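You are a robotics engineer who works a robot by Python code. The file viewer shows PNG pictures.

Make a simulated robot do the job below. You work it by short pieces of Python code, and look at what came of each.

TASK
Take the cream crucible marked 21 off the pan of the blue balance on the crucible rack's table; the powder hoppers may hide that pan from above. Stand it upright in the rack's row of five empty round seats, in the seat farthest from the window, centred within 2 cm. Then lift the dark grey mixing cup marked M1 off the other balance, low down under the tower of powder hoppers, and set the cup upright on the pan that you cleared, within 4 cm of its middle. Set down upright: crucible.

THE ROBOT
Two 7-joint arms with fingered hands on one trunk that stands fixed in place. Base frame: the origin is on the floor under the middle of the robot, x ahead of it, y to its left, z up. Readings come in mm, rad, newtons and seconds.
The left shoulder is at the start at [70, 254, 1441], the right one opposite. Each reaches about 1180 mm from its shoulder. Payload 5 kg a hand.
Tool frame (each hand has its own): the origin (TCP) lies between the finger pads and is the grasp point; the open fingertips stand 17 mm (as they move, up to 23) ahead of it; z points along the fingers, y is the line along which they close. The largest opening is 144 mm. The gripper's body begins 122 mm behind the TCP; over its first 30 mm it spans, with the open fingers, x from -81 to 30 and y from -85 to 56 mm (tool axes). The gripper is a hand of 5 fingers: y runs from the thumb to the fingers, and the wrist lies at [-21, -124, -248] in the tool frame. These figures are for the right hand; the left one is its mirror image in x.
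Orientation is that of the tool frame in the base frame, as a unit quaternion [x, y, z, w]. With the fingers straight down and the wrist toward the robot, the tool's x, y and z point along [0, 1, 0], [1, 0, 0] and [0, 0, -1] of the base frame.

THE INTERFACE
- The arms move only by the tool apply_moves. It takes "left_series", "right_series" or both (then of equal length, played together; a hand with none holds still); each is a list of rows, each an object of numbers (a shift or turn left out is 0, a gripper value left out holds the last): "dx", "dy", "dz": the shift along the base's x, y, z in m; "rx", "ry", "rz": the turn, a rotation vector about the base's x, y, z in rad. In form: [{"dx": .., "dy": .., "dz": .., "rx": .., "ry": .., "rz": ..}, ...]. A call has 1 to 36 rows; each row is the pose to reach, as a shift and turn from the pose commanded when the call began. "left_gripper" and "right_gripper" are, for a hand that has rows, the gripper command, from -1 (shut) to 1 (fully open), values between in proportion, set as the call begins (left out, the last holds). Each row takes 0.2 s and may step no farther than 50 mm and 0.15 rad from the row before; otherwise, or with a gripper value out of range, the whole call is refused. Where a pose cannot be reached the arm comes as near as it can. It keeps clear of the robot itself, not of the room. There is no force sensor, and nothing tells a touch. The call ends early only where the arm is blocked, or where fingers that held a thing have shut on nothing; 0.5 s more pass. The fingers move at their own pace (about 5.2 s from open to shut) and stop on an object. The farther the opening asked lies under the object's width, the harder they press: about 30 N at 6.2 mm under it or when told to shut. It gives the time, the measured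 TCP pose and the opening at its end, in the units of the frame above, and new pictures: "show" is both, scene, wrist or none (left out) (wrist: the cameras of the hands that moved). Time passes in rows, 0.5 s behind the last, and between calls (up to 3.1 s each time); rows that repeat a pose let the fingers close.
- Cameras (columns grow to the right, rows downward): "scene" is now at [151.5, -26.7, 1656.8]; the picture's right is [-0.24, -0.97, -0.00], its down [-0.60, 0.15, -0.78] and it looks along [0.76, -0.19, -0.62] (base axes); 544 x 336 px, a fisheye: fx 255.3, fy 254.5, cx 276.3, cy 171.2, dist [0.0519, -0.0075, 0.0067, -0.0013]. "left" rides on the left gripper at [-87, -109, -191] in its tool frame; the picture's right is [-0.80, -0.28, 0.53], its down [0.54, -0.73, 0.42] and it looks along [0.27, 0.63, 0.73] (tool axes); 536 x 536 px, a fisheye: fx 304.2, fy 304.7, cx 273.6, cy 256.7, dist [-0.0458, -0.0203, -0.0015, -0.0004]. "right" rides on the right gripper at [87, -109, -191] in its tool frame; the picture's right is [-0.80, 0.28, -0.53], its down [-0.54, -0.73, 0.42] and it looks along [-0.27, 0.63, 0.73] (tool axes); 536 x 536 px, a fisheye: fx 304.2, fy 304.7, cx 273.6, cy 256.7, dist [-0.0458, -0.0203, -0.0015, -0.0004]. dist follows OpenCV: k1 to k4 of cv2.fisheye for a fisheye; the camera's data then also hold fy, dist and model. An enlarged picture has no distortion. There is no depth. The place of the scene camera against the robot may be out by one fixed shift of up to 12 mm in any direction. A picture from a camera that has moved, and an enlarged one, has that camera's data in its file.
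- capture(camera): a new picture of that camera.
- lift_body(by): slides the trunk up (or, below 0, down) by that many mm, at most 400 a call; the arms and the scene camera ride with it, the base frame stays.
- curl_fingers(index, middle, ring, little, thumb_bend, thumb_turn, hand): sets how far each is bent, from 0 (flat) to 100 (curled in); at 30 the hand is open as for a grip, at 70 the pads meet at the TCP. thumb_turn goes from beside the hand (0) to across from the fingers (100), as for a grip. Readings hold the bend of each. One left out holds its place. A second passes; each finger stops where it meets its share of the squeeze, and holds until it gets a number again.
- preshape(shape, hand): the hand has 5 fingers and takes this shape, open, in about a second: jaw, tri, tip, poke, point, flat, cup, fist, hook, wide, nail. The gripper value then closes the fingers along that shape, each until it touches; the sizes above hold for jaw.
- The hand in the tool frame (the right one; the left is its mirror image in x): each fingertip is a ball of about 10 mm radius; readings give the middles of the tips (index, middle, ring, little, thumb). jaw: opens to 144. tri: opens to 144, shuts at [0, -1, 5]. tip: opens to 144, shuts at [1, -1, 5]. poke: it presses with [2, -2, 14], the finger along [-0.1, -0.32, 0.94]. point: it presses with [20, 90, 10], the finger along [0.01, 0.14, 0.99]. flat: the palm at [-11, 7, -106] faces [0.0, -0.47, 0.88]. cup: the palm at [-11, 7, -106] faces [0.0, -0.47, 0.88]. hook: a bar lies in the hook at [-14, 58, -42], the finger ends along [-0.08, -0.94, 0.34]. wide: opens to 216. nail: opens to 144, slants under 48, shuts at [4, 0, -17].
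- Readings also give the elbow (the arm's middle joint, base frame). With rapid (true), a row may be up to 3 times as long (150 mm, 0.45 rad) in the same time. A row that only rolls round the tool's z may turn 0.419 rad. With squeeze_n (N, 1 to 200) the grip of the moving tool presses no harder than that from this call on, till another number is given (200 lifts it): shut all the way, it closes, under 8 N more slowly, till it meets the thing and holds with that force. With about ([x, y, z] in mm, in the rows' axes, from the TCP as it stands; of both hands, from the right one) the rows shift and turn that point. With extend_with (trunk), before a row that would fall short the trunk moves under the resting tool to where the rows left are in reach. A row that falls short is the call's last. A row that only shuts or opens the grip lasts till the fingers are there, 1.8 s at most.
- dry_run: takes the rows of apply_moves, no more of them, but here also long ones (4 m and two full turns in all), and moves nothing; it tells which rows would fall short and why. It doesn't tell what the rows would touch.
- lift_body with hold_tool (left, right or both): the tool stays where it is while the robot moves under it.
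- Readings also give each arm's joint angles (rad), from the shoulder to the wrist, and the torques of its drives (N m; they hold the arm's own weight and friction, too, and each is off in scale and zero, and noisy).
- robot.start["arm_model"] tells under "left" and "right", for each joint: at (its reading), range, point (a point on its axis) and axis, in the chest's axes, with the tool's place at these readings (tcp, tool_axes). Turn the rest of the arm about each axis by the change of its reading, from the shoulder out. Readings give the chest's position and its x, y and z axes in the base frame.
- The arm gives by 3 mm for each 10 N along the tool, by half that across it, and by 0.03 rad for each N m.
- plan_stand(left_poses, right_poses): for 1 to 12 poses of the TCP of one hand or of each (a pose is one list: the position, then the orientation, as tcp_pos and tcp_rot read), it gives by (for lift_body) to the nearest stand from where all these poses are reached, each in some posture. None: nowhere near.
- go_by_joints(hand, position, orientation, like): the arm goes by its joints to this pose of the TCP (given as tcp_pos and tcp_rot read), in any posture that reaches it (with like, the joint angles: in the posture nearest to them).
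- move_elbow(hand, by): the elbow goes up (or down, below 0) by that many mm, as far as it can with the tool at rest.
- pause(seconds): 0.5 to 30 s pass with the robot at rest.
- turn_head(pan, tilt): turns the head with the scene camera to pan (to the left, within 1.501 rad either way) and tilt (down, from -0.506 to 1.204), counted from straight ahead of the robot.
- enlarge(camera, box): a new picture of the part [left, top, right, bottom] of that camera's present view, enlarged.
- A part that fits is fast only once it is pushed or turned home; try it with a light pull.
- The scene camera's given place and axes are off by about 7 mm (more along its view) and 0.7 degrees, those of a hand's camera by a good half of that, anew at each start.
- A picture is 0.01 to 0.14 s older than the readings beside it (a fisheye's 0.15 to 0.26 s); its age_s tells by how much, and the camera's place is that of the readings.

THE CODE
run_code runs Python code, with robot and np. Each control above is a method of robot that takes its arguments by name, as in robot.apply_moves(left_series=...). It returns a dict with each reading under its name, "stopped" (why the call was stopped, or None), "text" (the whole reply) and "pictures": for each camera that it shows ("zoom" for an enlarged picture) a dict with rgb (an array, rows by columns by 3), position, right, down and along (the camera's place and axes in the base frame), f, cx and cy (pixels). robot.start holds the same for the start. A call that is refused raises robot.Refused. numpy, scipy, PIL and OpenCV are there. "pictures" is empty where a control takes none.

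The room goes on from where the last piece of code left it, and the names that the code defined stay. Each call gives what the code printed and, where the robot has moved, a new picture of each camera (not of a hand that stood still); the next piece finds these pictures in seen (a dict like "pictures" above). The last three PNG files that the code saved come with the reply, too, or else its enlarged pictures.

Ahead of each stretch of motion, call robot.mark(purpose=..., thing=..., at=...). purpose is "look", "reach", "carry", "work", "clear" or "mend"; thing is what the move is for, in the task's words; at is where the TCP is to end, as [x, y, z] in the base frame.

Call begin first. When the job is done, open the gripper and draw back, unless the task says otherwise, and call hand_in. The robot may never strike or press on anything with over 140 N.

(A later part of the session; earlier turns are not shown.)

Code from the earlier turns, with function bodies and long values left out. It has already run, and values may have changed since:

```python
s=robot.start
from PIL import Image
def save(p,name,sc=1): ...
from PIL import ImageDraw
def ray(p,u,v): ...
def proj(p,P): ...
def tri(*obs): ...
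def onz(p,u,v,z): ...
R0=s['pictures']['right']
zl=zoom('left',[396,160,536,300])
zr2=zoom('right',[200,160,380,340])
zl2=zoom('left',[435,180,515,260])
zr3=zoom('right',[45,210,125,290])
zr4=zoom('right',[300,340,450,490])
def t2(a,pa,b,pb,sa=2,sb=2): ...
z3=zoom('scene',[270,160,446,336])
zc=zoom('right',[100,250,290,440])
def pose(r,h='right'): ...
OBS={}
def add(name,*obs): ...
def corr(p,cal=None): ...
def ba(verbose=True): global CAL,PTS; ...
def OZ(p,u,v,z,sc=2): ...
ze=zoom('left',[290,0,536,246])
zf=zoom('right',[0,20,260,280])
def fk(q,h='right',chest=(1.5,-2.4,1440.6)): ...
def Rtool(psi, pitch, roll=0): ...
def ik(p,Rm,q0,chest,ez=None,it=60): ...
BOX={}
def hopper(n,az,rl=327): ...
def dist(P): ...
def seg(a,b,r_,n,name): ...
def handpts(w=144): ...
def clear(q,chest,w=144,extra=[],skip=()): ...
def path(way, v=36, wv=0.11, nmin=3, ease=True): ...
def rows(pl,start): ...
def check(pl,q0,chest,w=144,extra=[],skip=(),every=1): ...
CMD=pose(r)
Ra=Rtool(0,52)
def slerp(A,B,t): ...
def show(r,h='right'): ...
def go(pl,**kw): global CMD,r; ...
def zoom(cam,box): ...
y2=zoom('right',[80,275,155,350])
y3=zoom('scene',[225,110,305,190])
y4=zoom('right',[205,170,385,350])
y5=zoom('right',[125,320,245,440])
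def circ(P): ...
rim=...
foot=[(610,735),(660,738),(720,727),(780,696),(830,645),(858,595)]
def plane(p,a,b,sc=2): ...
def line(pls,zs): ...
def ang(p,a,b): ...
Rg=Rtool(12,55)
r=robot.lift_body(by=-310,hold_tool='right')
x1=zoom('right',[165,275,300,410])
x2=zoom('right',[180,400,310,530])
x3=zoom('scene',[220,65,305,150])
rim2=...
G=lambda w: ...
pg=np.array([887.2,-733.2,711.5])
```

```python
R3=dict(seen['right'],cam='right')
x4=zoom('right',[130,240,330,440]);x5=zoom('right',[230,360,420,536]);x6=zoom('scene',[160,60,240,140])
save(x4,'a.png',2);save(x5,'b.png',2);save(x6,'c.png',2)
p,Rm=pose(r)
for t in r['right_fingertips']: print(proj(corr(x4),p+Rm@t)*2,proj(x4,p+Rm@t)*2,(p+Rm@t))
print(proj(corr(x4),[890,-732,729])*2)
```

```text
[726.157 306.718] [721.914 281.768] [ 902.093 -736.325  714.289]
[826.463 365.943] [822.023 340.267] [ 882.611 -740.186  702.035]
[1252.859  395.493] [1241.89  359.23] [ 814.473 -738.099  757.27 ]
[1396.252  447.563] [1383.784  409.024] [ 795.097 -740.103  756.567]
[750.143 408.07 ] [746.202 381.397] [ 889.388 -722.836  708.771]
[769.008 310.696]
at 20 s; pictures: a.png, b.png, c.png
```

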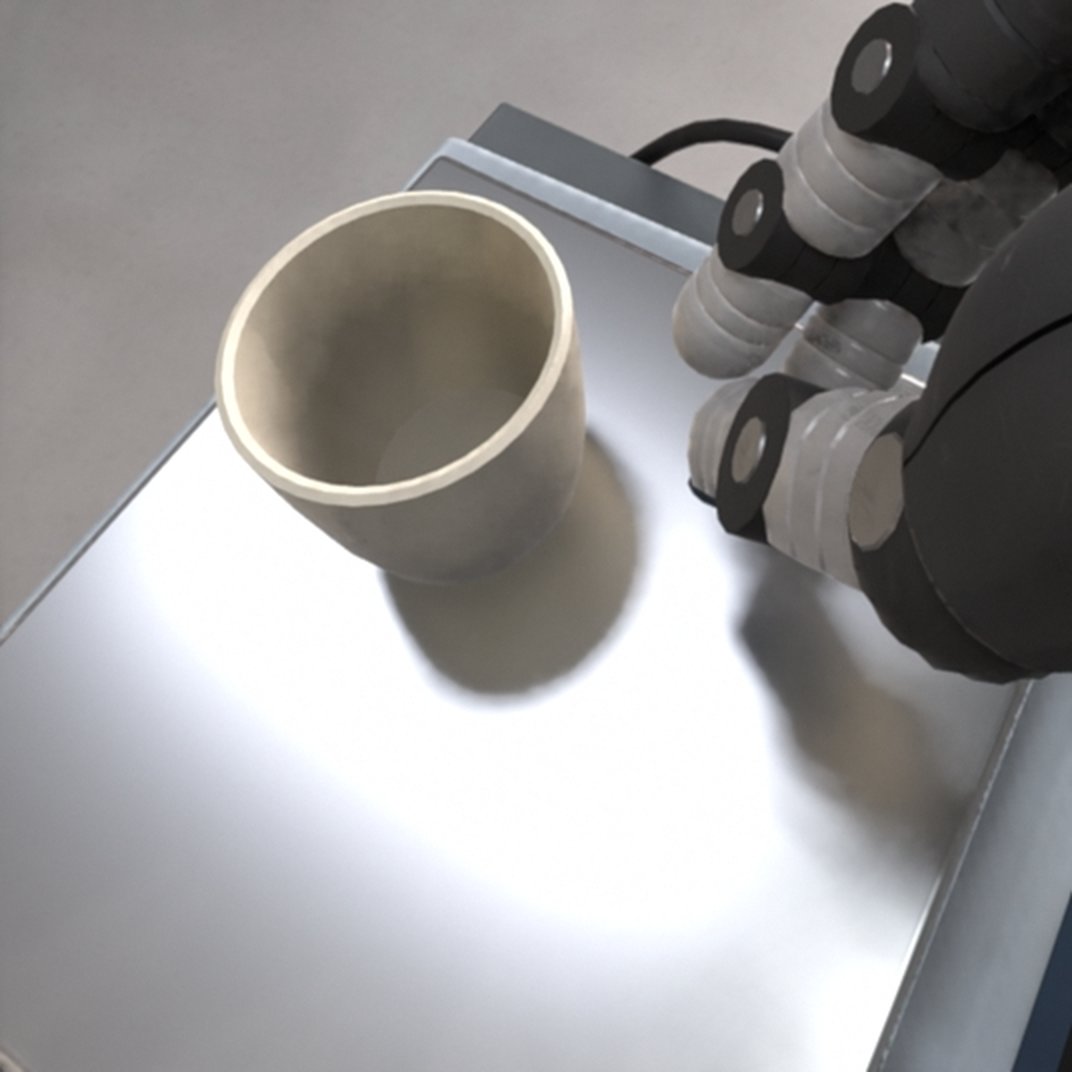

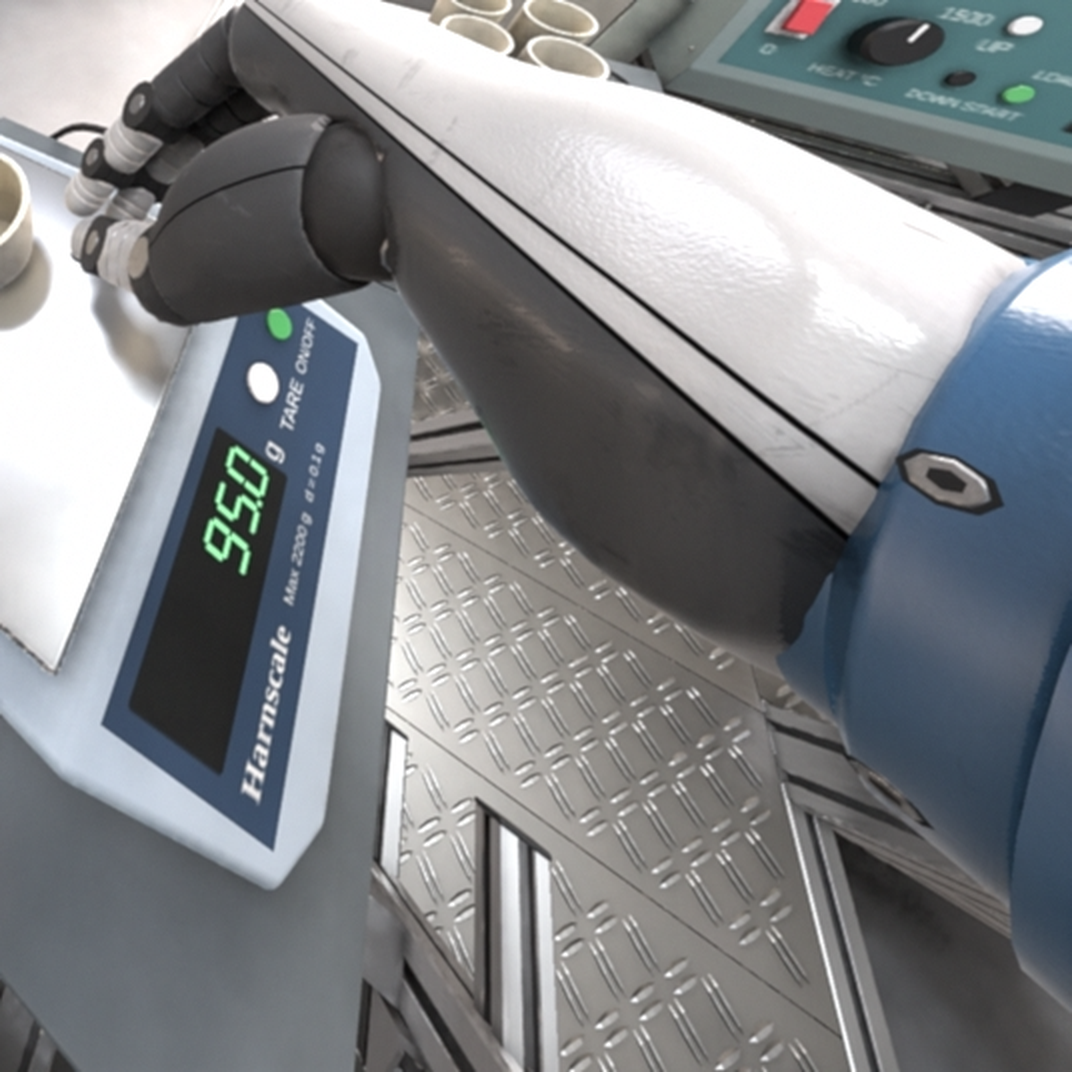

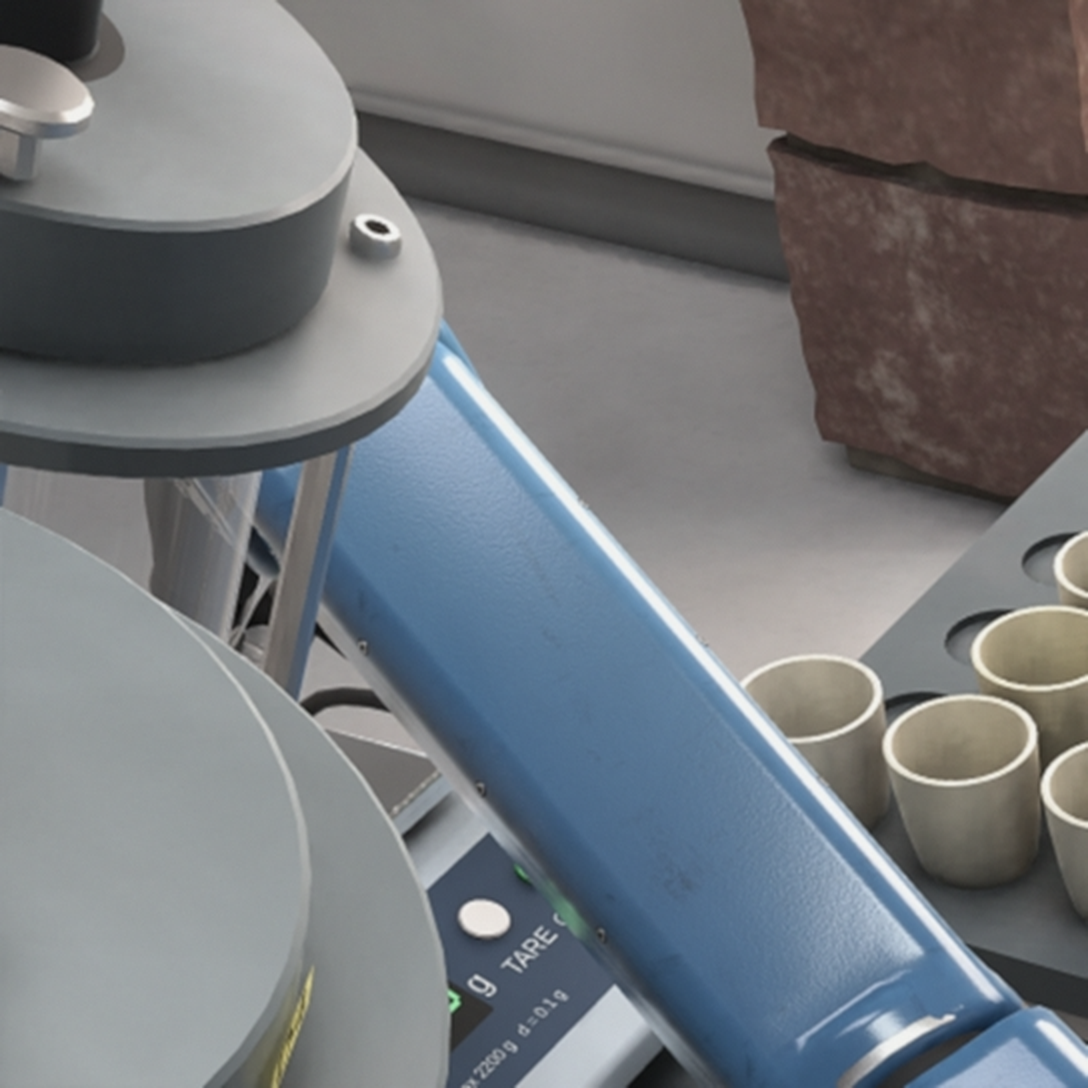

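```python
add('pan2FR',(x4,441,155));add('tabFR',(x4,503,102));add('pan2NL',(x5,55,670));add('panelTL',(x5,102,725));add('dispBL',(x5,221,773));add('dispBR',(x5,287,463));add('panelBL',(x5,273,850));add('tare2',(x5,263,382),(x6,484,918))
add('green2',(x5,279,323),(y5,698,163));add('fUP',(x5,1025,25),(zr4,786,976));add('fSTART',(x5,1019,93),(zr4,684,1019));add('rim31',(x6,960,740),(y4,438,688));add('rim41',(x6,812,699),(y4,221,641));add('s5',(x6,377,228))
KEY=['seat1','seat3','cruc','pan2FL','pan2FR','pan2NL','pan2NR','rim21','rim31','rim41','rackc','tabFR','panNR','tare2','dispBL','fUP','s5']
ba(KEY)
rim3=[(215,385),(232,312),(290,241),(360,203),(430,190),(500,205),(552,247),(574,310),(560,385),(510,447),(440,490),(365,506),(290,492),(235,447)]
foot3=[(385,570),(420,582),(460,583),(510,562),(550,528)]
for z in(715,720,725,730,735): print(z,circ([OZ(y2,*a,z) for a in rim]),circ([OZ(x1,*a,z) for a in rim2]),circ([OZ(x4,*a,z) for a in rim3]))
for z in(660,665,670): print(z,circ([OZ(y2,*a,z) for a in foot]),circ([OZ(x4,*a,z) for a in foot3]))
def toolx(pic,u,v,x,ps):
    o,d=ray(corr(pic),u/2,v/2);o=ps[1].T@(o-ps[0]);d=ps[1].T@d;return (o+d*(x-o[0])/d[0]).round(1)
ps=pose(r)
print('shut idx PIP,DIP',toolx(x4,872,65,24,ps),toolx(x4,748,210,22,ps),'thumb IP,MCP',toolx(x4,749,450,11,ps),toolx(x4,877,490,13,ps))
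ps1=(np.array([630.9,-714,841.6]),Ra)
print('102 idx PIP,DIP,tip',toolx(y4,598,281,24,ps1),toolx(y4,460,412,22,ps1),toolx(y4,425,545,12,ps1),'thumb IP',toolx(y5,1015,630,11,ps1))
ps2=(np.array([838.4,-738.8,780.4]),Rg)
print('102 thumb IP,MCP',toolx(x1,641,1010,11,ps2),toolx(x1,970,888,13,ps2))
```

```text
[[-0.003  0.001  0.012 -6.466 -0.177 -4.132 -6.775 -0.696 -0.588]
 [ 0.    -0.001 -0.002  0.088 -0.129  0.343  0.006 -0.004 -0.004]
 [ 0.003 -0.001 -0.007 -0.483 -4.343  1.464  0.035  0.009  0.021]]
panNR [ 592.8 -240.2  253.6] sd [2.6 1.8 7.7] res [0.5 0.9 1.3]
cruc [ 886.9 -729.4  733.1] sd [10.5  4.7 11.4] res [3.8 0.6 0.1]
seat1 [ 541.  -892.6  579.8] sd [ 4.7  8.5 10. ] res [0.4 0.5 0.7 0.6]
rackc [ 493.2 -843.2  575.6] sd [ 4.3  8.1 10.1] res [2.1 2.2 0.2 0.5]
s5 [ 437.8 -425.1 1107.2] sd [2.5 1.7 3. ] res [1.1 0.2 0.9]
seat3 [  541.1 -1029.8   581.8] sd [1.6 3.3 4.4] res [0.6 0.7 0.8 1.2]
tare2 [ 783.8 -716.8  644.3] sd [1.3 1.3 3.3] res [1.  0.5 0.6 0.6]
dispBL [ 760.5 -588.8  632.5] sd [1.2 1.2 3.3] res [1.4 0.9 0.1 0.3]
pan2FL [1001.4 -584.5  672.1] sd [4.9 1.6 5. ] res [1.9 1. ]
rim21 [ 612.7 -892.   637.4] sd [1.7 3.2 4.9] res [0.8 0.2]
pan2NL [ 828.3 -586.3  667.2] sd [1.3 1.3 3.5] res [0.3 0.4 0.2]
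pan2NR [ 828.  -765.   667.1] sd [1.6 1.7 4. ] res [0.1 0.2]
pan2FR [1006.2 -764.6  667. ] sd [3.1 2.1 4.7] res [0.4 0.7 0.6]
tabFR [1063.9 -839.2  577.4] sd [3.8 2.8 5.7] res [0.6 0.7 0.8]
fUP [  338.9 -1222.6   688.7] sd [2.3 3.2 3.6] res [0.7 1. ]
rim31 [ 684.1 -890.3  638.4] sd [2.1 3.6 5.4] res [0.4 0.1]
rim41 [ 756.3 -892.5  635.8] sd [3.1 4.3 6.2] res [0.8 0.2]
715 (array([ 904.8, -737.9]), np.float64(32.0), 0.18) (array([ 895.1, -737.2]), np.float64(32.4), 0.27) (array([ 952.9, -702.9]), np.float64(32.8), 0.23)
720 (array([ 900., -736.]), np.float64(31.6), 0.19) (array([ 893.1, -735.5]), np.float64(31.8), 0.27) (array([ 949.9, -701.3]), np.float64(32.0), 0.22)
725 (array([ 895.1, -734.1]), np.float64(31.1), 0.19) (array([ 891. , -733.8]), np.float64(31.2), 0.25) (array([ 946.9, -699.6]), np.float64(31.2), 0.2)
730 (array([ 890.4, -732.1]), np.float64(30.6), 0.17) (array([ 888.9, -732.1]), np.float64(30.6), 0.26) (array([ 944. , -698.1]), np.float64(30.4), 0.2)
735 (array([ 885.5, -730.2]), np.float64(30.1), 0.18) (array([ 886.8, -730.3]), np.float64(30.0), 0.26) (array([ 941. , -696.4]), np.float64(29.6), 0.2)
660 (array([ 900.7, -736.5]), np.float64(23.9), 0.2) (array([ 952. , -701.8]), np.float64(25.4), 0.12)
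665 (array([ 896.6, -734.8]), np.float64(23.5), 0.21) (array([ 949.8, -700.7]), np.float64(25.1), 0.12)
670 (array([ 892.6, -733.2]), np.float64(23.3), 0.21) (array([ 947.4, -699.4]), np.float64(24.5), 0.13)
shut idx PIP,DIP [ 24.   28.5 -48. ] [ 22.   14.4 -13.4] thumb IP,MCP [ 11.  -29.2 -22.8] [ 13.  -44.9 -65.5]
102 idx PIP,DIP,tip [ 24.   72.9 -49.9] [ 22.   72.4 -13.1] [12.  61.5  5.5] thumb IP [ 11.  -74.9 -27. ]
102 thumb IP,MCP [ 11.  -75.2 -25.4] [ 13. -69. -71.]
at 20 s; pictures: none, as the robot has not moved
```

```python
print(r['text'])
def overlay(pic,curves,name,sc=2):
    im=Image.fromarray(pic['rgb']).resize((int(pic['rgb'].shape[1]*sc),int(pic['rgb'].shape[0]*sc)),Image.LANCZOS);d=ImageDraw.Draw(im);c=corr(pic)
    for P,col in curves:
        uv=[tuple((proj(c,a)+.5)*sc-.5) for a in P]; d.line(uv,fill=col,width=1)
    im.save(name)
def ring(c,rad): return [np.array(c)+[rad*np.cos(t),rad*np.sin(t),0] for t in np.linspace(0,2*np.pi,40)]
def ball(pic,c,rad):
    d=np.array(c)-corr(pic)['position'];d/=np.linalg.norm(d);a=np.cross(d,[0,0,1.]);a/=np.linalg.norm(a);b=np.cross(d,a)
    return [c+rad*(a*np.cos(t)+b*np.sin(t)) for t in np.linspace(0,2*np.pi,30)]
p,Rm=pose(r);cv=[]
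for i in (0,1,4):
    c=p+Rm@r['right_fingertips'][i];cv.append((ball(x4,c,10),'red'));m=c.copy();m[2]=2*667-c[2];cv.append((ball(x4,m,10),'blue'))
cv+=[(ring([944,-698,730],30.4),'green'),(ring([944,-698,667],22),'green'),(ring([944,-698,604],30.4),'blue'),(ring([889,-732,730],30.4),'yellow'),(ring([889,-732,667],22),'yellow')]
overlay(x4,cv,'a.png')
for psi,pit in((30,80),(40,85),(50,88)):
    Rg2=Rtool(psi,pit);print(psi,pit)
    pl=path([CMD,(np.array([878,-738,750.]),slerp(Rg,Rg2,.15)),(np.array([915,-716,778.]),slerp(Rg,Rg2,.7)),(np.array([942,-699,762.]),Rg2),(np.array([944,-698,712.]),Rg2)])
    q=check(pl,r['right_joint angles'],r['chest position'],90,every=3)
```

```text
time_s: 20.3
left_tcp_pos: [417.1, 252.7, 616.3]
left_tcp_rot: [0.707, 0.707, 0.0, -0.001]
left_gripper_width: 143.9
left_shape: jaw
left_bend: [30.0, 30.0, 30.0, 30.0, 30.0, 97.0]
left_fingertips: [[-8.5, 80.5, 4.3], [16.2, 81.8, 6.2], [39.6, 84.1, -0.4], [60.4, 79.9, -25.2], [0.0, -83.3, 2.7]]
left_joint angles: [-0.456, 0.393, -0.11, 2.513, 0.075, -1.374, 0.384]
left_joint torques: [5.22, 9.68, 4.76, 24.82, -0.88, 1.97, 0.06]
left_elbow: [-91.6, 428.0, 725.7]
right_tcp_pos: [887.7, -733.1, 713.1]
right_tcp_rot: [0.949, 0.098, 0.298, -0.031]
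right_gripper_width: 0.0
right_shape: tri
right_bend: [70.0, 71.0, 95.0, 96.0, 70.0, 100.0]
right_fingertips: [[11.7, 6.1, 6.7], [-11.6, 5.9, 5.4], [-34.4, -10.1, -77.8], [-50.7, -12.1, -88.3], [0.6, -9.7, 5.7]]
right_joint angles: [0.569, 0.452, 0.281, 1.229, -0.037, -1.082, 1.18]
right_joint torques: [41.2, 20.28, 3.07, 19.66, -1.07, 2.54, -0.03]
right_elbow: [322.3, -467.9, 799.6]
right joints allow a turn about the tool's z of: [1.396, -1.047]
trunk travel left (down, up): [-229.0, 711.0]
chest position: [4.5, -1.2, 1130.6]
chest axes: [[1.0, 0.0, -0.0035], [0.0, 1.0, 0.0012], [0.0035, -0.0012, 1.0]]
head pan, tilt: [-1.15, 0.848]
30 80
0 [ 884. -735.  722.] elb [ 324. -471.  801.] [ 0.57  0.46  0.28  1.23 -0.02 -1.1   1.16]  [(26, 'bal2', 'fing'), (55, 'bracket', 'fore'), (57, 'bal2f', 'fing')]
3 [ 899. -726.  774.] elb [ 366. -493.  855.] [ 0.73  0.53  0.15  1.15  0.03 -1.27  0.96]  [(62, 'hop6', 'fore'), (82, 'bal2', 'fing'), (96, 'hop4', 'upper')]
6 [ 943. -698.  747.] elb [ 424. -476.  915.] [ 0.93  0.5  -0.01  0.83 -0.01 -1.23  0.8 ]  [(27, 'hop6', 'fore'), (44, 'hop5', 'upper'), (59, 'bal2', 'fing')]
8 [ 944. -698.  712.] elb [ 422. -472.  908.] [ 0.92  0.49 -0.02  0.79 -0.01 -1.16  0.81]  [(24, 'bal2', 'fing'), (37, 'hop6', 'fore'), (47, 'hop5', 'upper')]
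40 85
0 [ 884. -735.  722.] elb [ 324. -472.  801.] [ 0.57  0.46  0.28  1.23 -0.02 -1.1   1.15]  [(26, 'bal2', 'fing'), (56, 'bracket', 'fore'), (57, 'bal2f', 'fing')]
3 [ 888. -732.  768.] elb [ 349. -500.  844.] [ 0.68  0.54  0.18  1.19  0.07 -1.24  0.93]  [(78, 'bal2', 'fing'), (78, 'hop6', 'fore'), (102, 'bracket', 'fore')]
6 [ 923. -711.  776.] elb [ 401. -497.  903.] [ 0.87  0.55  0.01  0.97  0.09 -1.27  0.7 ]  [(43, 'hop6', 'fore'), (73, 'hop5', 'upper'), (77, 'hop4', 'upper')]
9 [ 944. -698.  723.] elb [ 427. -480.  925.] [ 0.96  0.51 -0.07  0.75  0.07 -1.16  0.61]  [(36, 'bal2', 'fing'), (36, 'hop6', 'fore'), (41, 'hop5', 'upper')]
10 [ 944. -698.  712.] elb [ 427. -479.  923.] [ 0.95  0.51 -0.07  0.73  0.07 -1.14  0.61]  [(26, 'bal2', 'fing'), (39, 'hop6', 'fore'), (41, 'hop5', 'upper')]
50 88
0 [ 884. -735.  722.] elb [ 324. -473.  802.] [ 0.57  0.47  0.28  1.23 -0.01 -1.1   1.14]  [(26, 'bal2', 'fing'), (56, 'bracket', 'fore'), (58, 'bal2f', 'fing')]
3 [ 885. -734.  766.] elb [ 342. -505.  841.] [ 0.66  0.55  0.18  1.2   0.11 -1.21  0.89]  [(77, 'bal2', 'fing'), (86, 'hop6', 'fore'), (99, 'bracket', 'fore')]
6 [ 915. -716.  778.] elb [ 386. -509.  894.] [ 0.83  0.58  0.03  1.02  0.17 -1.24  0.63]  [(58, 'hop6', 'fore'), (87, 'hop4', 'upper'), (91, 'hop5', 'upper')]
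9 [ 943. -698.  746.] elb [ 426. -491.  936.] [ 0.98  0.54 -0.1   0.76  0.17 -1.17  0.41]  [(36, 'hop6', 'fore'), (42, 'hop5', 'upper'), (60, 'bal2', 'fing')]
11 [ 944. -698.  712.] elb [ 426. -487.  930.] [ 0.96  0.53 -0.1   0.71  0.17 -1.1   0.41]  [(26, 'bal2', 'fing'), (43, 'hop5', 'upper'), (46, 'hop6', 'fore')]
at 20 s; pictures: a.png
```

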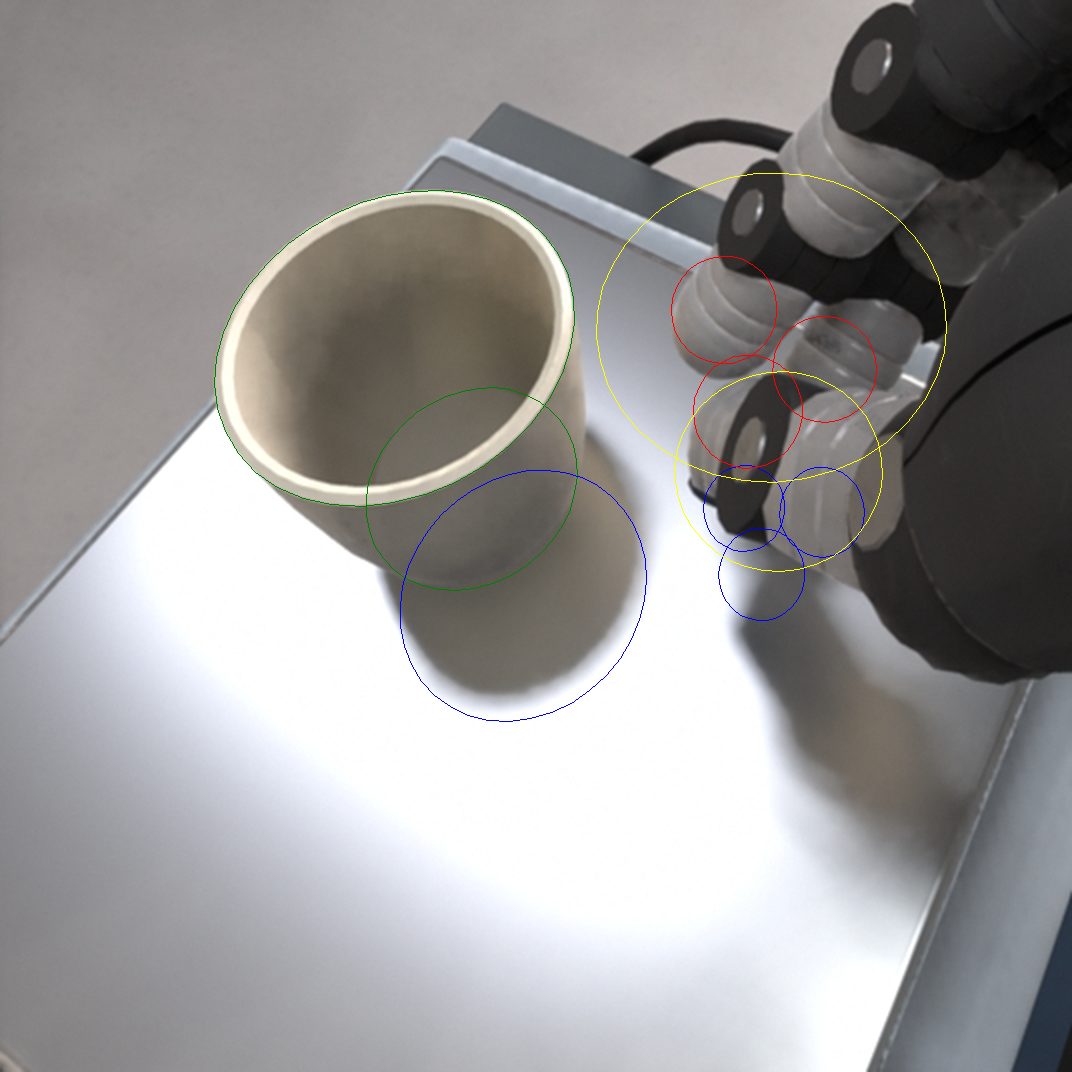

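```python
def tipov(pic,ps,tips,box,idx):
    cv=[(ball(pic,ps[0]+ps[1]@np.array(tips[i]),10),'red') for i in idx]
    overlay(pic,cv,'t.png');return Image.open('t.png').crop(box).resize((700,700),Image.LANCZOS)
def campose(pic):
    # tool pose implied by the picture's own camera data
    Mt=Rt0.T@np.array([R0['right'],R0['down'],R0['along']]).T; ot=Rt0.T@(R0['position']-pt0)
    M=np.array([pic['right'],pic['down'],pic['along']]).T; Rm=M@np.linalg.inv(Mt); return pic['position']-Rm@ot,Rm
pt0,Rt0=pose(s)
t102=[[12.1,61.8,6.0],[-13.0,62.8,5.5],0,0,[-0.4,-62.9,4.1]]
print(campose(y4)[0],campose(x1)[0],campose(x4)[0])
ims=[tipov(zr2,campose(zr2),s['right_fingertips'],(420,380,820,780),(0,1,2)),tipov(zc,campose(zc),s['right_fingertips'],(650,650,1050,1050),(4,)),tipov(y4,campose(y4),t102,(320,380,720,780),(0,1)),tipov(y5,campose(y5),t102,(750,420,1150,820),(4,))]
W=Image.new('RGB',(1400,1400))
for i,im in enumerate(ims):W.paste(im,(700*(i%2),700*(i//2)))
import os;os.remove('t.png')
W.save('a.png')
print(robot.dry_run(right_series=[{'dz':0.0}])['text'])
```

```text
[ 628.842 -712.592  841.803] [ 836.401 -737.624  779.788] [ 885.462 -731.443  712.022]
every row is in reach
right fingertips at the last pose, as now bent (base frame): [[902.0, -735.0, 715.0], [883.0, -739.0, 701.0], [814.0, -737.0, 757.0], [795.0, -739.0, 756.0], [889.0, -722.0, 709.0]]
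at 20 s; pictures: scene, a.png
```

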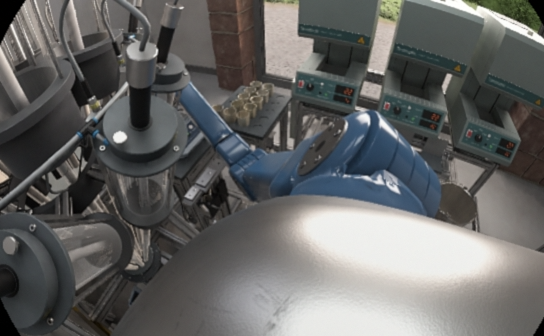

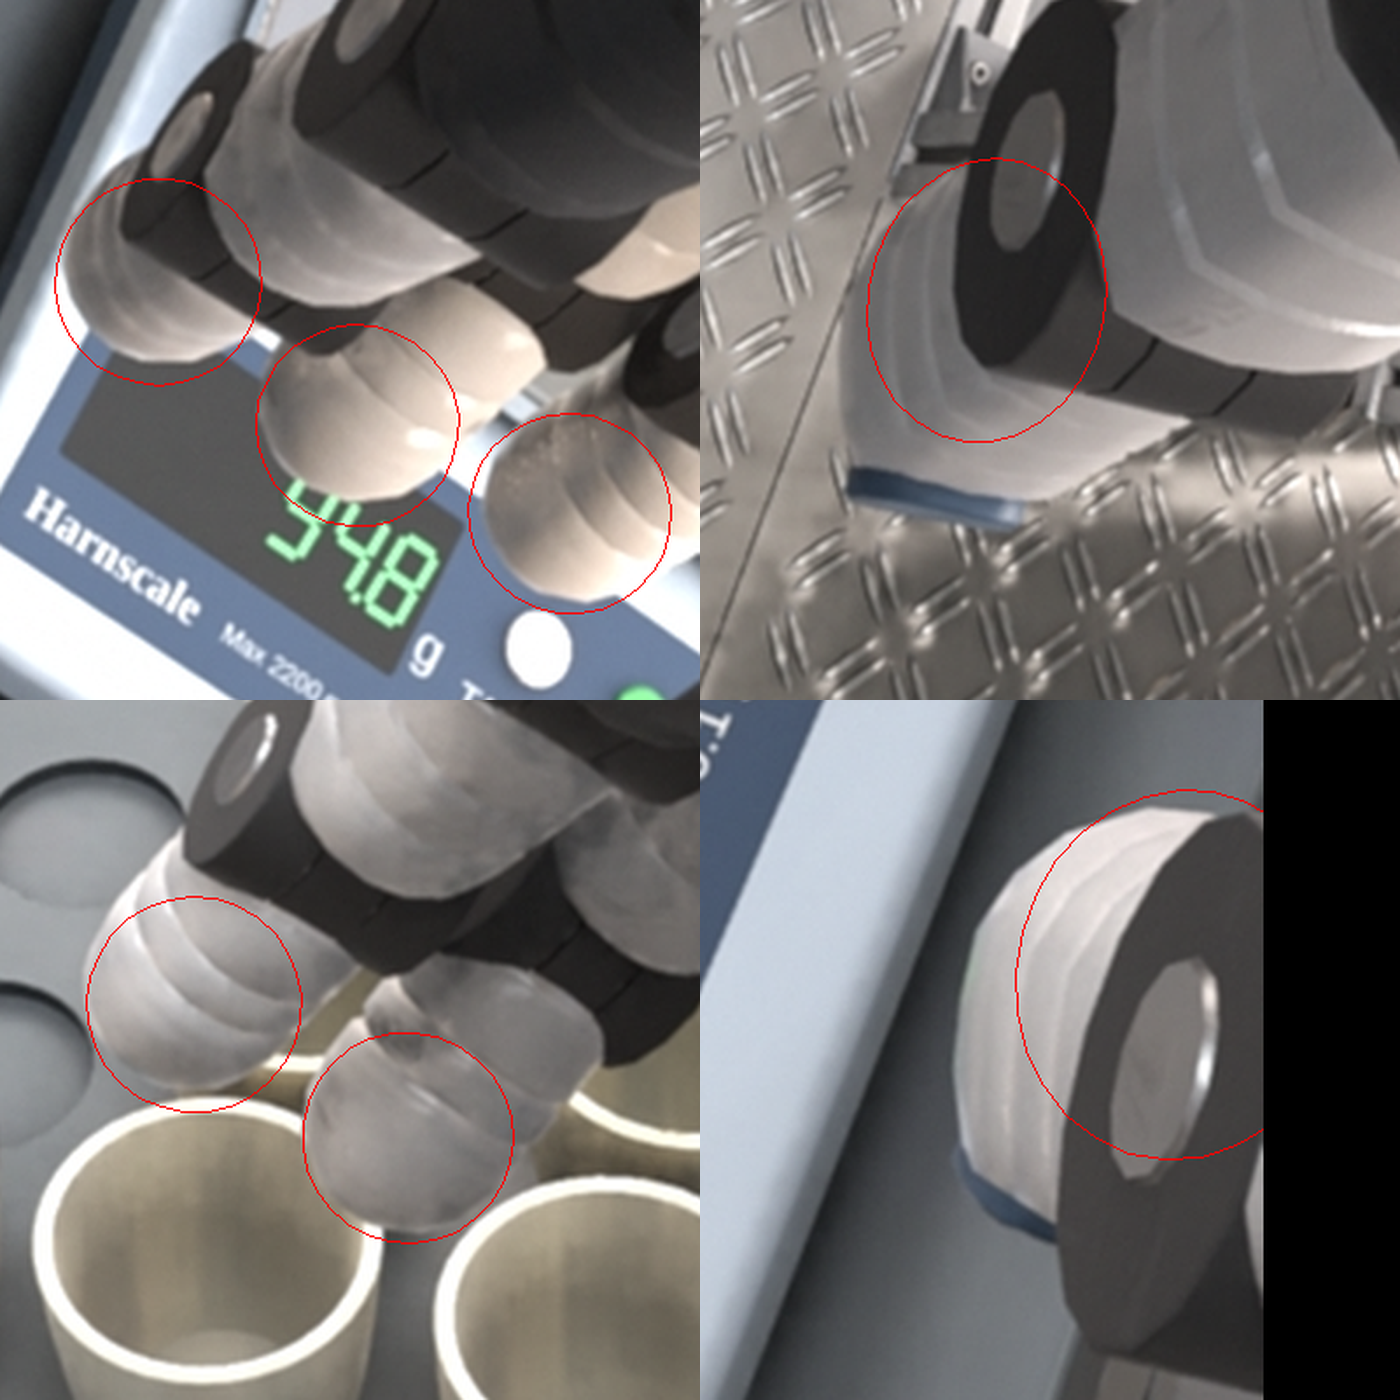

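```python
w1=zoom('scene',[70,150,230,310]);save(w1,'a.png',2)
w2=zoom('left',[380,20,536,200]);save(w2,'b.png',2)
w3=zoom('left',[410,95,520,205]);save(w3,'c.png',2)
```

```text
at 20 s; pictures: a.png, b.png, c.png
```

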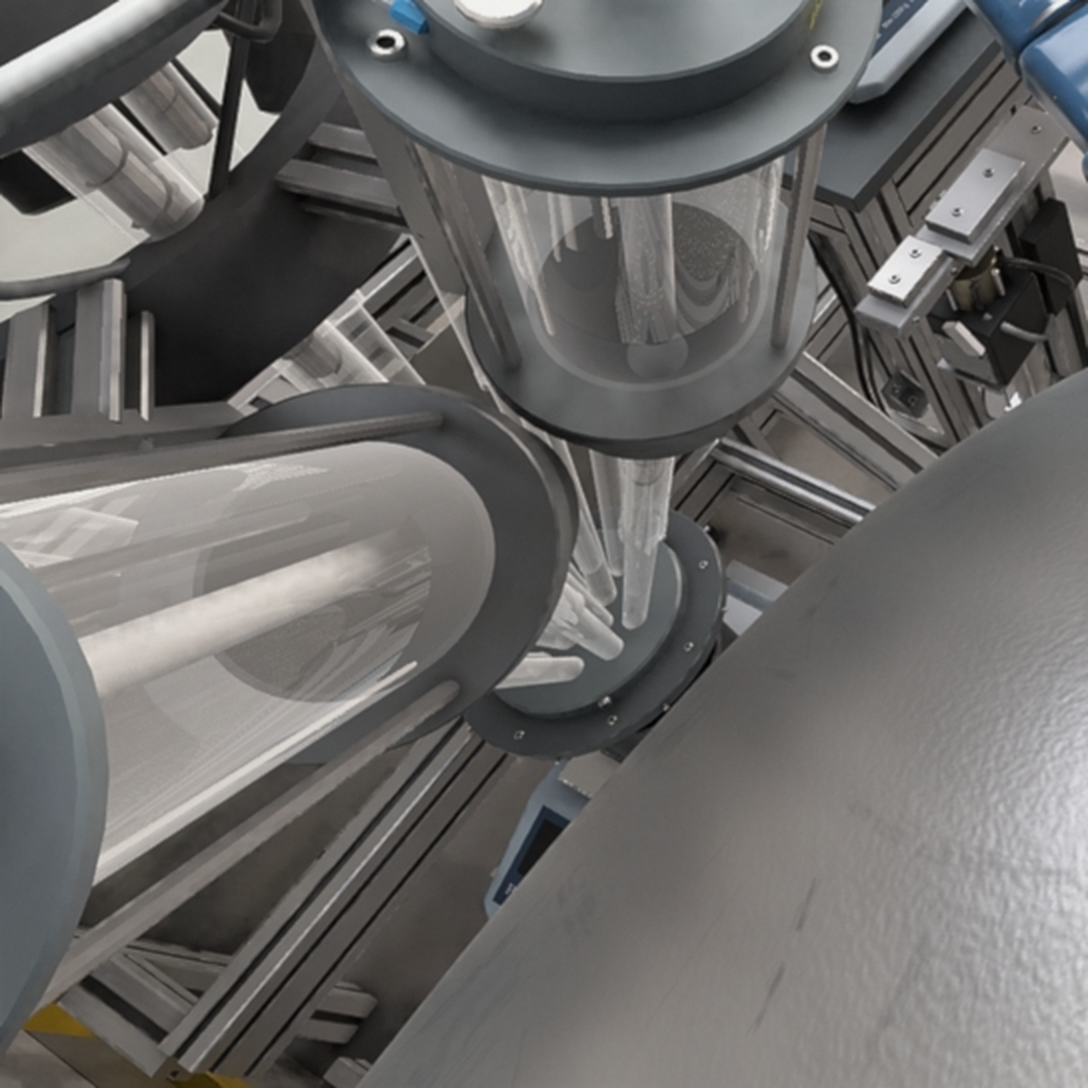

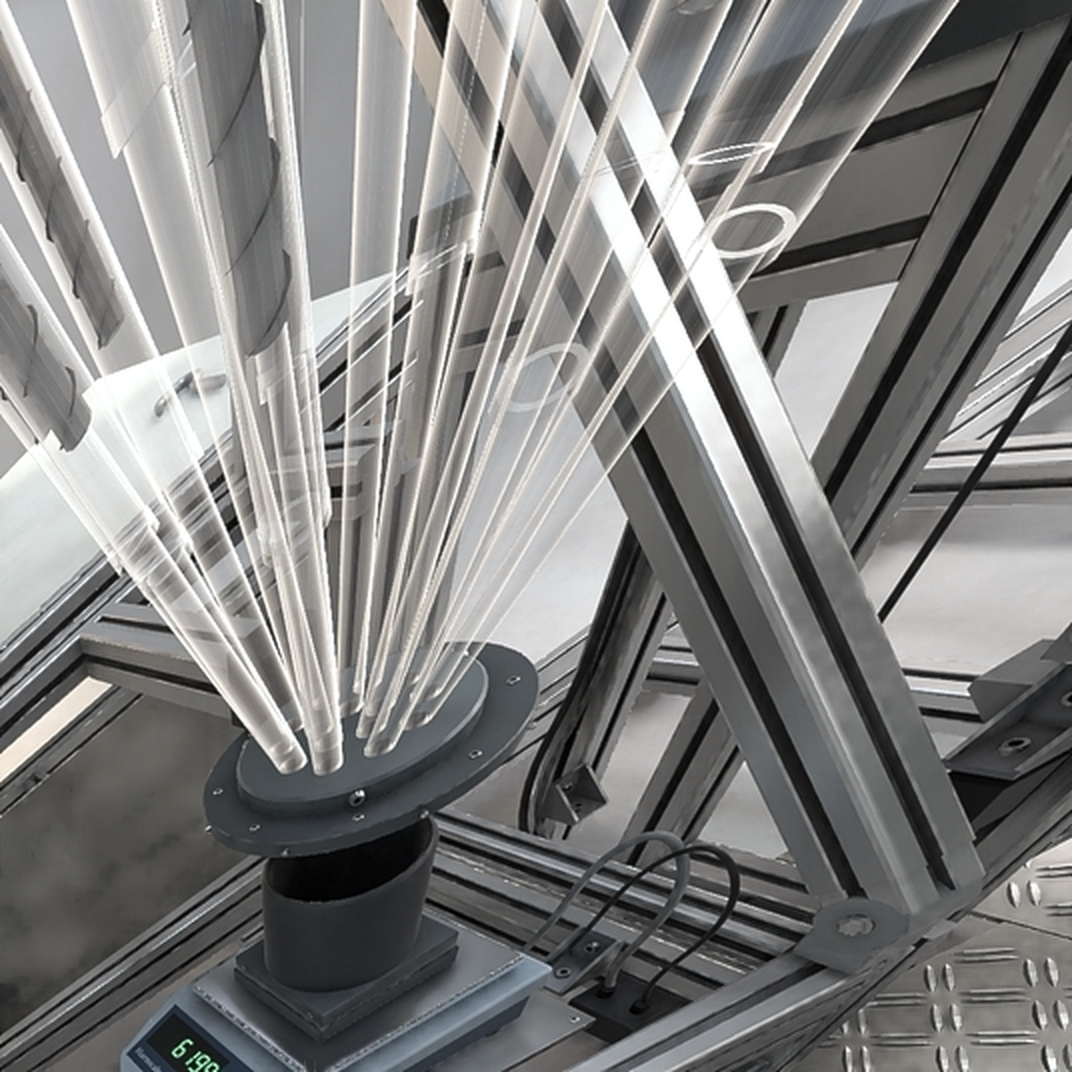

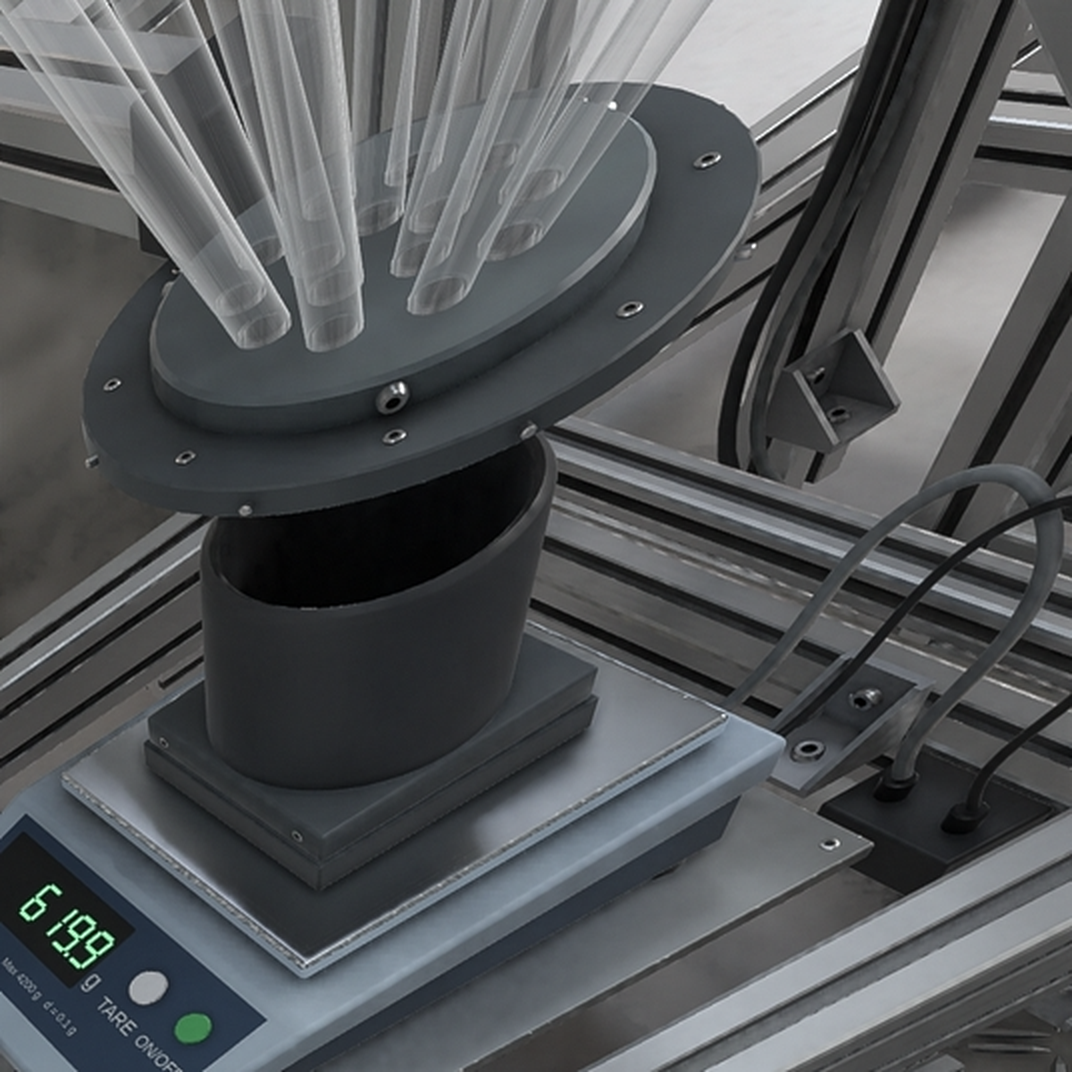

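```python
add('rod5a',(w1,512,366),(zf,715,780));add('rod5b',(w1,777,346),(zf,855,937));add('rod4a',(w1,440,420),(zf,607,797));add('rod4b',(w1,450,690),(zf,303,935))
add('s5',(w1,824,56));add('armscrew',(w1,1036,128));add('as2',(w1,988,172),(zc,707,361));add('as3',(w1,957,212),(zc,610,309));add('as4',(w1,915,253),(zc,526,236));add('as5',(w1,894,279),(zc,465,203));add('tabNL',(w1,856,199))
add('fs1',(w1,689,646),(w3,629,309));add('fs2',(w1,703,565),(w3,707,159));add('panNL',(w3,301,963));add('panNR',(w3,727,718));add('bbNL',(w3,318,891));add('ps2',(w3,829,844));add('green',(w3,193,1028));add('pan1FL',(w3,62,779))
add('fs0',(w3,394,437),(zl2,402,526),(w1,612,720));add('btNL',(w3,321,841),(zl2,331,838),(zr3,279,587));add('btNR',(w3,597,666),(zl2,659,648),(zr3,663,789));add('btFL',(w3,147,713),(zl2,111,632));add('pivot',(w2,853,926),(zl,511,315,1))
ba(KEY+['rod5a','rod5b','rod4a','rod4b','armscrew','as2','as3','as4','as5','fs0','fs1','fs2','btNL','btNR','btFL','panNL','pivot','bbNL'])
for z in(720,725,730): print(z,circ([OZ(y2,*a,z) for a in rim]),circ([OZ(x1,*a,z) for a in rim2]),circ([OZ(x4,*a,z) for a in rim3]))
```

```text
[[-0.004  0.001  0.012 -5.678 -1.412 -3.828 -8.06  -0.435  1.321]
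 [ 0.001  0.002 -0.005 -0.243  0.333  4.237  0.03   0.031 -0.043]
 [ 0.001 -0.001 -0.005  0.386 -5.78   1.257  0.017 -0.028  0.046]]
panNL [593.3 -62.5 257.4] sd [2.  1.7 4.1] res [0.8 0.8 0.8]
panNR [ 592.5 -240.2  256.4] sd [1.9 1.7 4.2] res [0.3 1.3 3.2 0.5]
bbNL [620.9 -90.7 259.7] sd [2.  1.7 4.1] res [0.4 0.5 0.3]
fs1 [ 608.8 -165.5  482.9] sd [1.8 1.6 3.4] res [0.1 0.1 0.3 0. ]
fs2 [ 641.5 -216.3  482.8] sd [1.9 1.6 3.4] res [0.3 0.2 0.3 0.2]
cruc [ 888.7 -731.3  731.5] sd [10.4  4.6 11.2] res [4.2 0.5 0.1]
seat1 [ 539.7 -891.7  581.9] sd [4.6 8.4 9.8] res [0.3 0.4 0.7 0.5]
rackc [ 491.9 -842.4  577.7] sd [ 4.3  8.  10. ] res [2.1 2.1 0.2 0.5]
armscrew [ 523.3 -556.   677.8] sd [1.2 1.2 2.9] res [0.8 0.1 0.3 0.9]
s5 [ 434.7 -423.5 1108.8] sd [2.1 1.6 2.5] res [  2.1   0.1   2.4 150.1]
seat3 [  540.2 -1029.3   582.9] sd [1.5 3.2 4. ] res [0.7 0.5 0.6 0.8]
tare2 [ 783.4 -717.3  645.2] sd [1.2 1.2 2.8] res [0.9 0.6 0.5 0.7]
dispBL [ 760.2 -589.3  633.6] sd [1.1 1.1 2.8] res [1.3 1.  0.1 0.3]
pan2FL [1001.1 -585.4  673.2] sd [4.9 1.5 4.7] res [2.1 1.1]
rim21 [ 611.8 -891.8  638.7] sd [1.5 3.  4.5] res [0.6 0.2]
pan2NL [ 828.1 -586.9  668.2] sd [1.2 1.2 3.1] res [0.3 0.4 0.3]
pan2NR [ 827.5 -765.7  667.6] sd [1.5 1.6 3.6] res [0.1 0.2]
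pan2FR [1005.7 -765.5  667.9] sd [3.1 2.  4.4] res [0.4 0.7 0.6]
tabFR [1063.2 -839.9  578.3] sd [3.8 2.8 5.4] res [0.5 0.7 0.7]
fUP [  337.6 -1223.1   688.6] sd [2.2 3.1 3.2] res [0.4 0.6]
rim31 [ 683.1 -890.1  639.9] sd [2.  3.5 5.1] res [0.4 0.1]
rim41 [ 755.1 -892.2  637.5] sd [3.  4.1 5.9] res [0.7 0.2]
rod5a [ 650.5 -213.9  808.7] sd [2.7 1.7 3.5] res [38.   2.2]
rod5b [ 708.7 -346.6  666.1] sd [4.  1.4 5.4] res [100.7   2.5]
rod4a [ 602.9 -172.3  787.9] sd [2.5 1.9 3.5] res [16.6  2.3]
rod4b [465.4 -79.3 668.5] sd [3.5 2.5 4.5] res [106.2   4.4]
as2 [ 523.6 -496.4  690. ] sd [2.3 1.9 5.1] res [0. 0.]
as3 [ 523.6 -456.7  688.7] sd [2.2 1.6 4.8] res [0.1 0. ]
as4 [ 535.1 -418.9  680.3] sd [2.2 1.4 4.6] res [0. 0.]
as5 [ 535.  -395.   679.8] sd [2.1 1.4 4.5] res [0.4 0.1]
fs0 [ 621.4 -106.4  483.1] sd [2.5 2.  3.9] res [0.3 0.5 0.5]
btNL [623.8 -92.8 291. ] sd [2.  1.7 3.9] res [0.4 1.2 0.6]
btNR [ 624.5 -209.2  294. ] sd [2.  1.7 4. ] res [0.2 0.7 0.3]
btFL [731.5 -87.5 306.5] sd [4.9 3.4 7.1] res [0.3 0.5]
pivot [ 485.2 -342.8  263.1] sd [2.7 6.1 7.8] res [0.4 0.7]
720 (array([ 900.3, -737.2]), np.float64(31.6), 0.19) (array([ 893. , -736.7]), np.float64(31.9), 0.27) (array([ 950.1, -702.5]), np.float64(32.2), 0.22)
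725 (array([ 895.5, -735.3]), np.float64(31.2), 0.18) (array([ 890.9, -734.9]), np.float64(31.3), 0.26) (array([ 947.1, -701. ]), np.float64(31.4), 0.21)
730 (array([ 890.6, -733.4]), np.float64(30.7), 0.19) (array([ 888.9, -733.2]), np.float64(30.7), 0.26) (array([ 944.1, -699.4]), np.float64(30.6), 0.2)
at 20 s; pictures: none, as the robot has not moved
```

```python
for k in('rod5a','rod5b','rod4a','rod4b'): OBS.pop(k)
OBS['s5']=[o for o in OBS['s5'] if o[0] is not w1]
ba(['pan2NL','pan2NR','seat1','seat3','panNL','panNR','btNL','btNR','fs1','s5'])
def T2(a,pa,b,pb): return t2(corr(a),pa,corr(b),pb)
for a in((512,366),(777,346)):
    for b in((607,797),(303,935)): print('D4',a,b,T2(w1,a,zf,b))
for a in((440,420),(450,690)):
    for b in((545,605),(808,738)): print('D3',a,b,T2(w1,a,ze,b))
print('D4 outer screw',T2(w1,(824,56),z3,(454,750)),T2(w1,(386,43),z3,(266,599)))
```

```text
[[-0.003  0.001  0.012 -6.339 -0.227 -4.448 -7.368 -0.898 -0.409]
 [ 0.001  0.002 -0.005  0.057  0.377  3.086  0.017  0.018 -0.041]
 [ 0.002 -0.001 -0.006  0.157 -4.926  0.608  0.027 -0.012  0.056]]
panNL [592.2 -62.7 258.4] sd [2.  1.7 4. ] res [0.7 0.9 0.8]
panNR [ 591.7 -240.4  257.4] sd [1.8 1.6 4.1] res [0.3 1.2 2.  0.5]
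fs1 [ 607.7 -165.6  483.9] sd [1.8 1.6 3.2] res [0.2 0.2 0.4 0.1]
seat1 [ 540.7 -893.   580.1] sd [4.6 8.4 9.8] res [0.3 0.5 0.7 0.6]
s5 [ 436.5 -424.5 1108.6] sd [2.  1.6 2.5] res [1.1 0.1 0.7]
seat3 [  540.5 -1029.2   583.1] sd [1.5 3.2 4. ] res [0.5 0.7 0.7 1.3]
pan2NL [ 827.8 -586.3  668.2] sd [1.2 1.2 3.1] res [0.3 0.5 0.3]
pan2NR [ 827.4 -765.   668. ] sd [1.5 1.6 3.6] res [0.1 0.1]
btNL [622.6 -93.  292.1] sd [2.  1.7 3.8] res [0.4 1.1 0.5]
btNR [ 623.5 -209.3  295.1] sd [1.9 1.7 3.9] res [0.2 0.6 0.3]
D4 (512, 366) (607, 797) (array([ 570.617, -201.737,  831.717]), [2.3, 2.3])
D4 (512, 366) (303, 935) (array([ 446.91 , -203.789,  904.963]), [48.0, 48.0])
D4 (777, 346) (607, 797) (array([ 479.187, -254.391,  880.216]), [44.3, 44.3])
D4 (777, 346) (303, 935) (array([ 411.889, -240.282,  896.005]), [0.5, 0.5])
D3 (440, 420) (545, 605) (array([ 595.521, -165.357,  836.774]), [13.7, 13.7])
D3 (440, 420) (808, 738) (array([ 478.542, -137.944,  876.344]), [44.7, 44.7])
D3 (450, 690) (545, 605) (array([475.272, -68.552, 903.925]), [47.0, 47.0])
D3 (450, 690) (808, 738) (array([428.892, -78.17 , 887.799]), [0.7, 0.7])
D4 outer screw (array([ 304.131, -242.296, 1111.19 ]), [0.7, 0.7]) (array([ 370.809, -180.503, 1144.554]), [0.8, 0.8])
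at 20 s; pictures: none, as the robot has not moved
```

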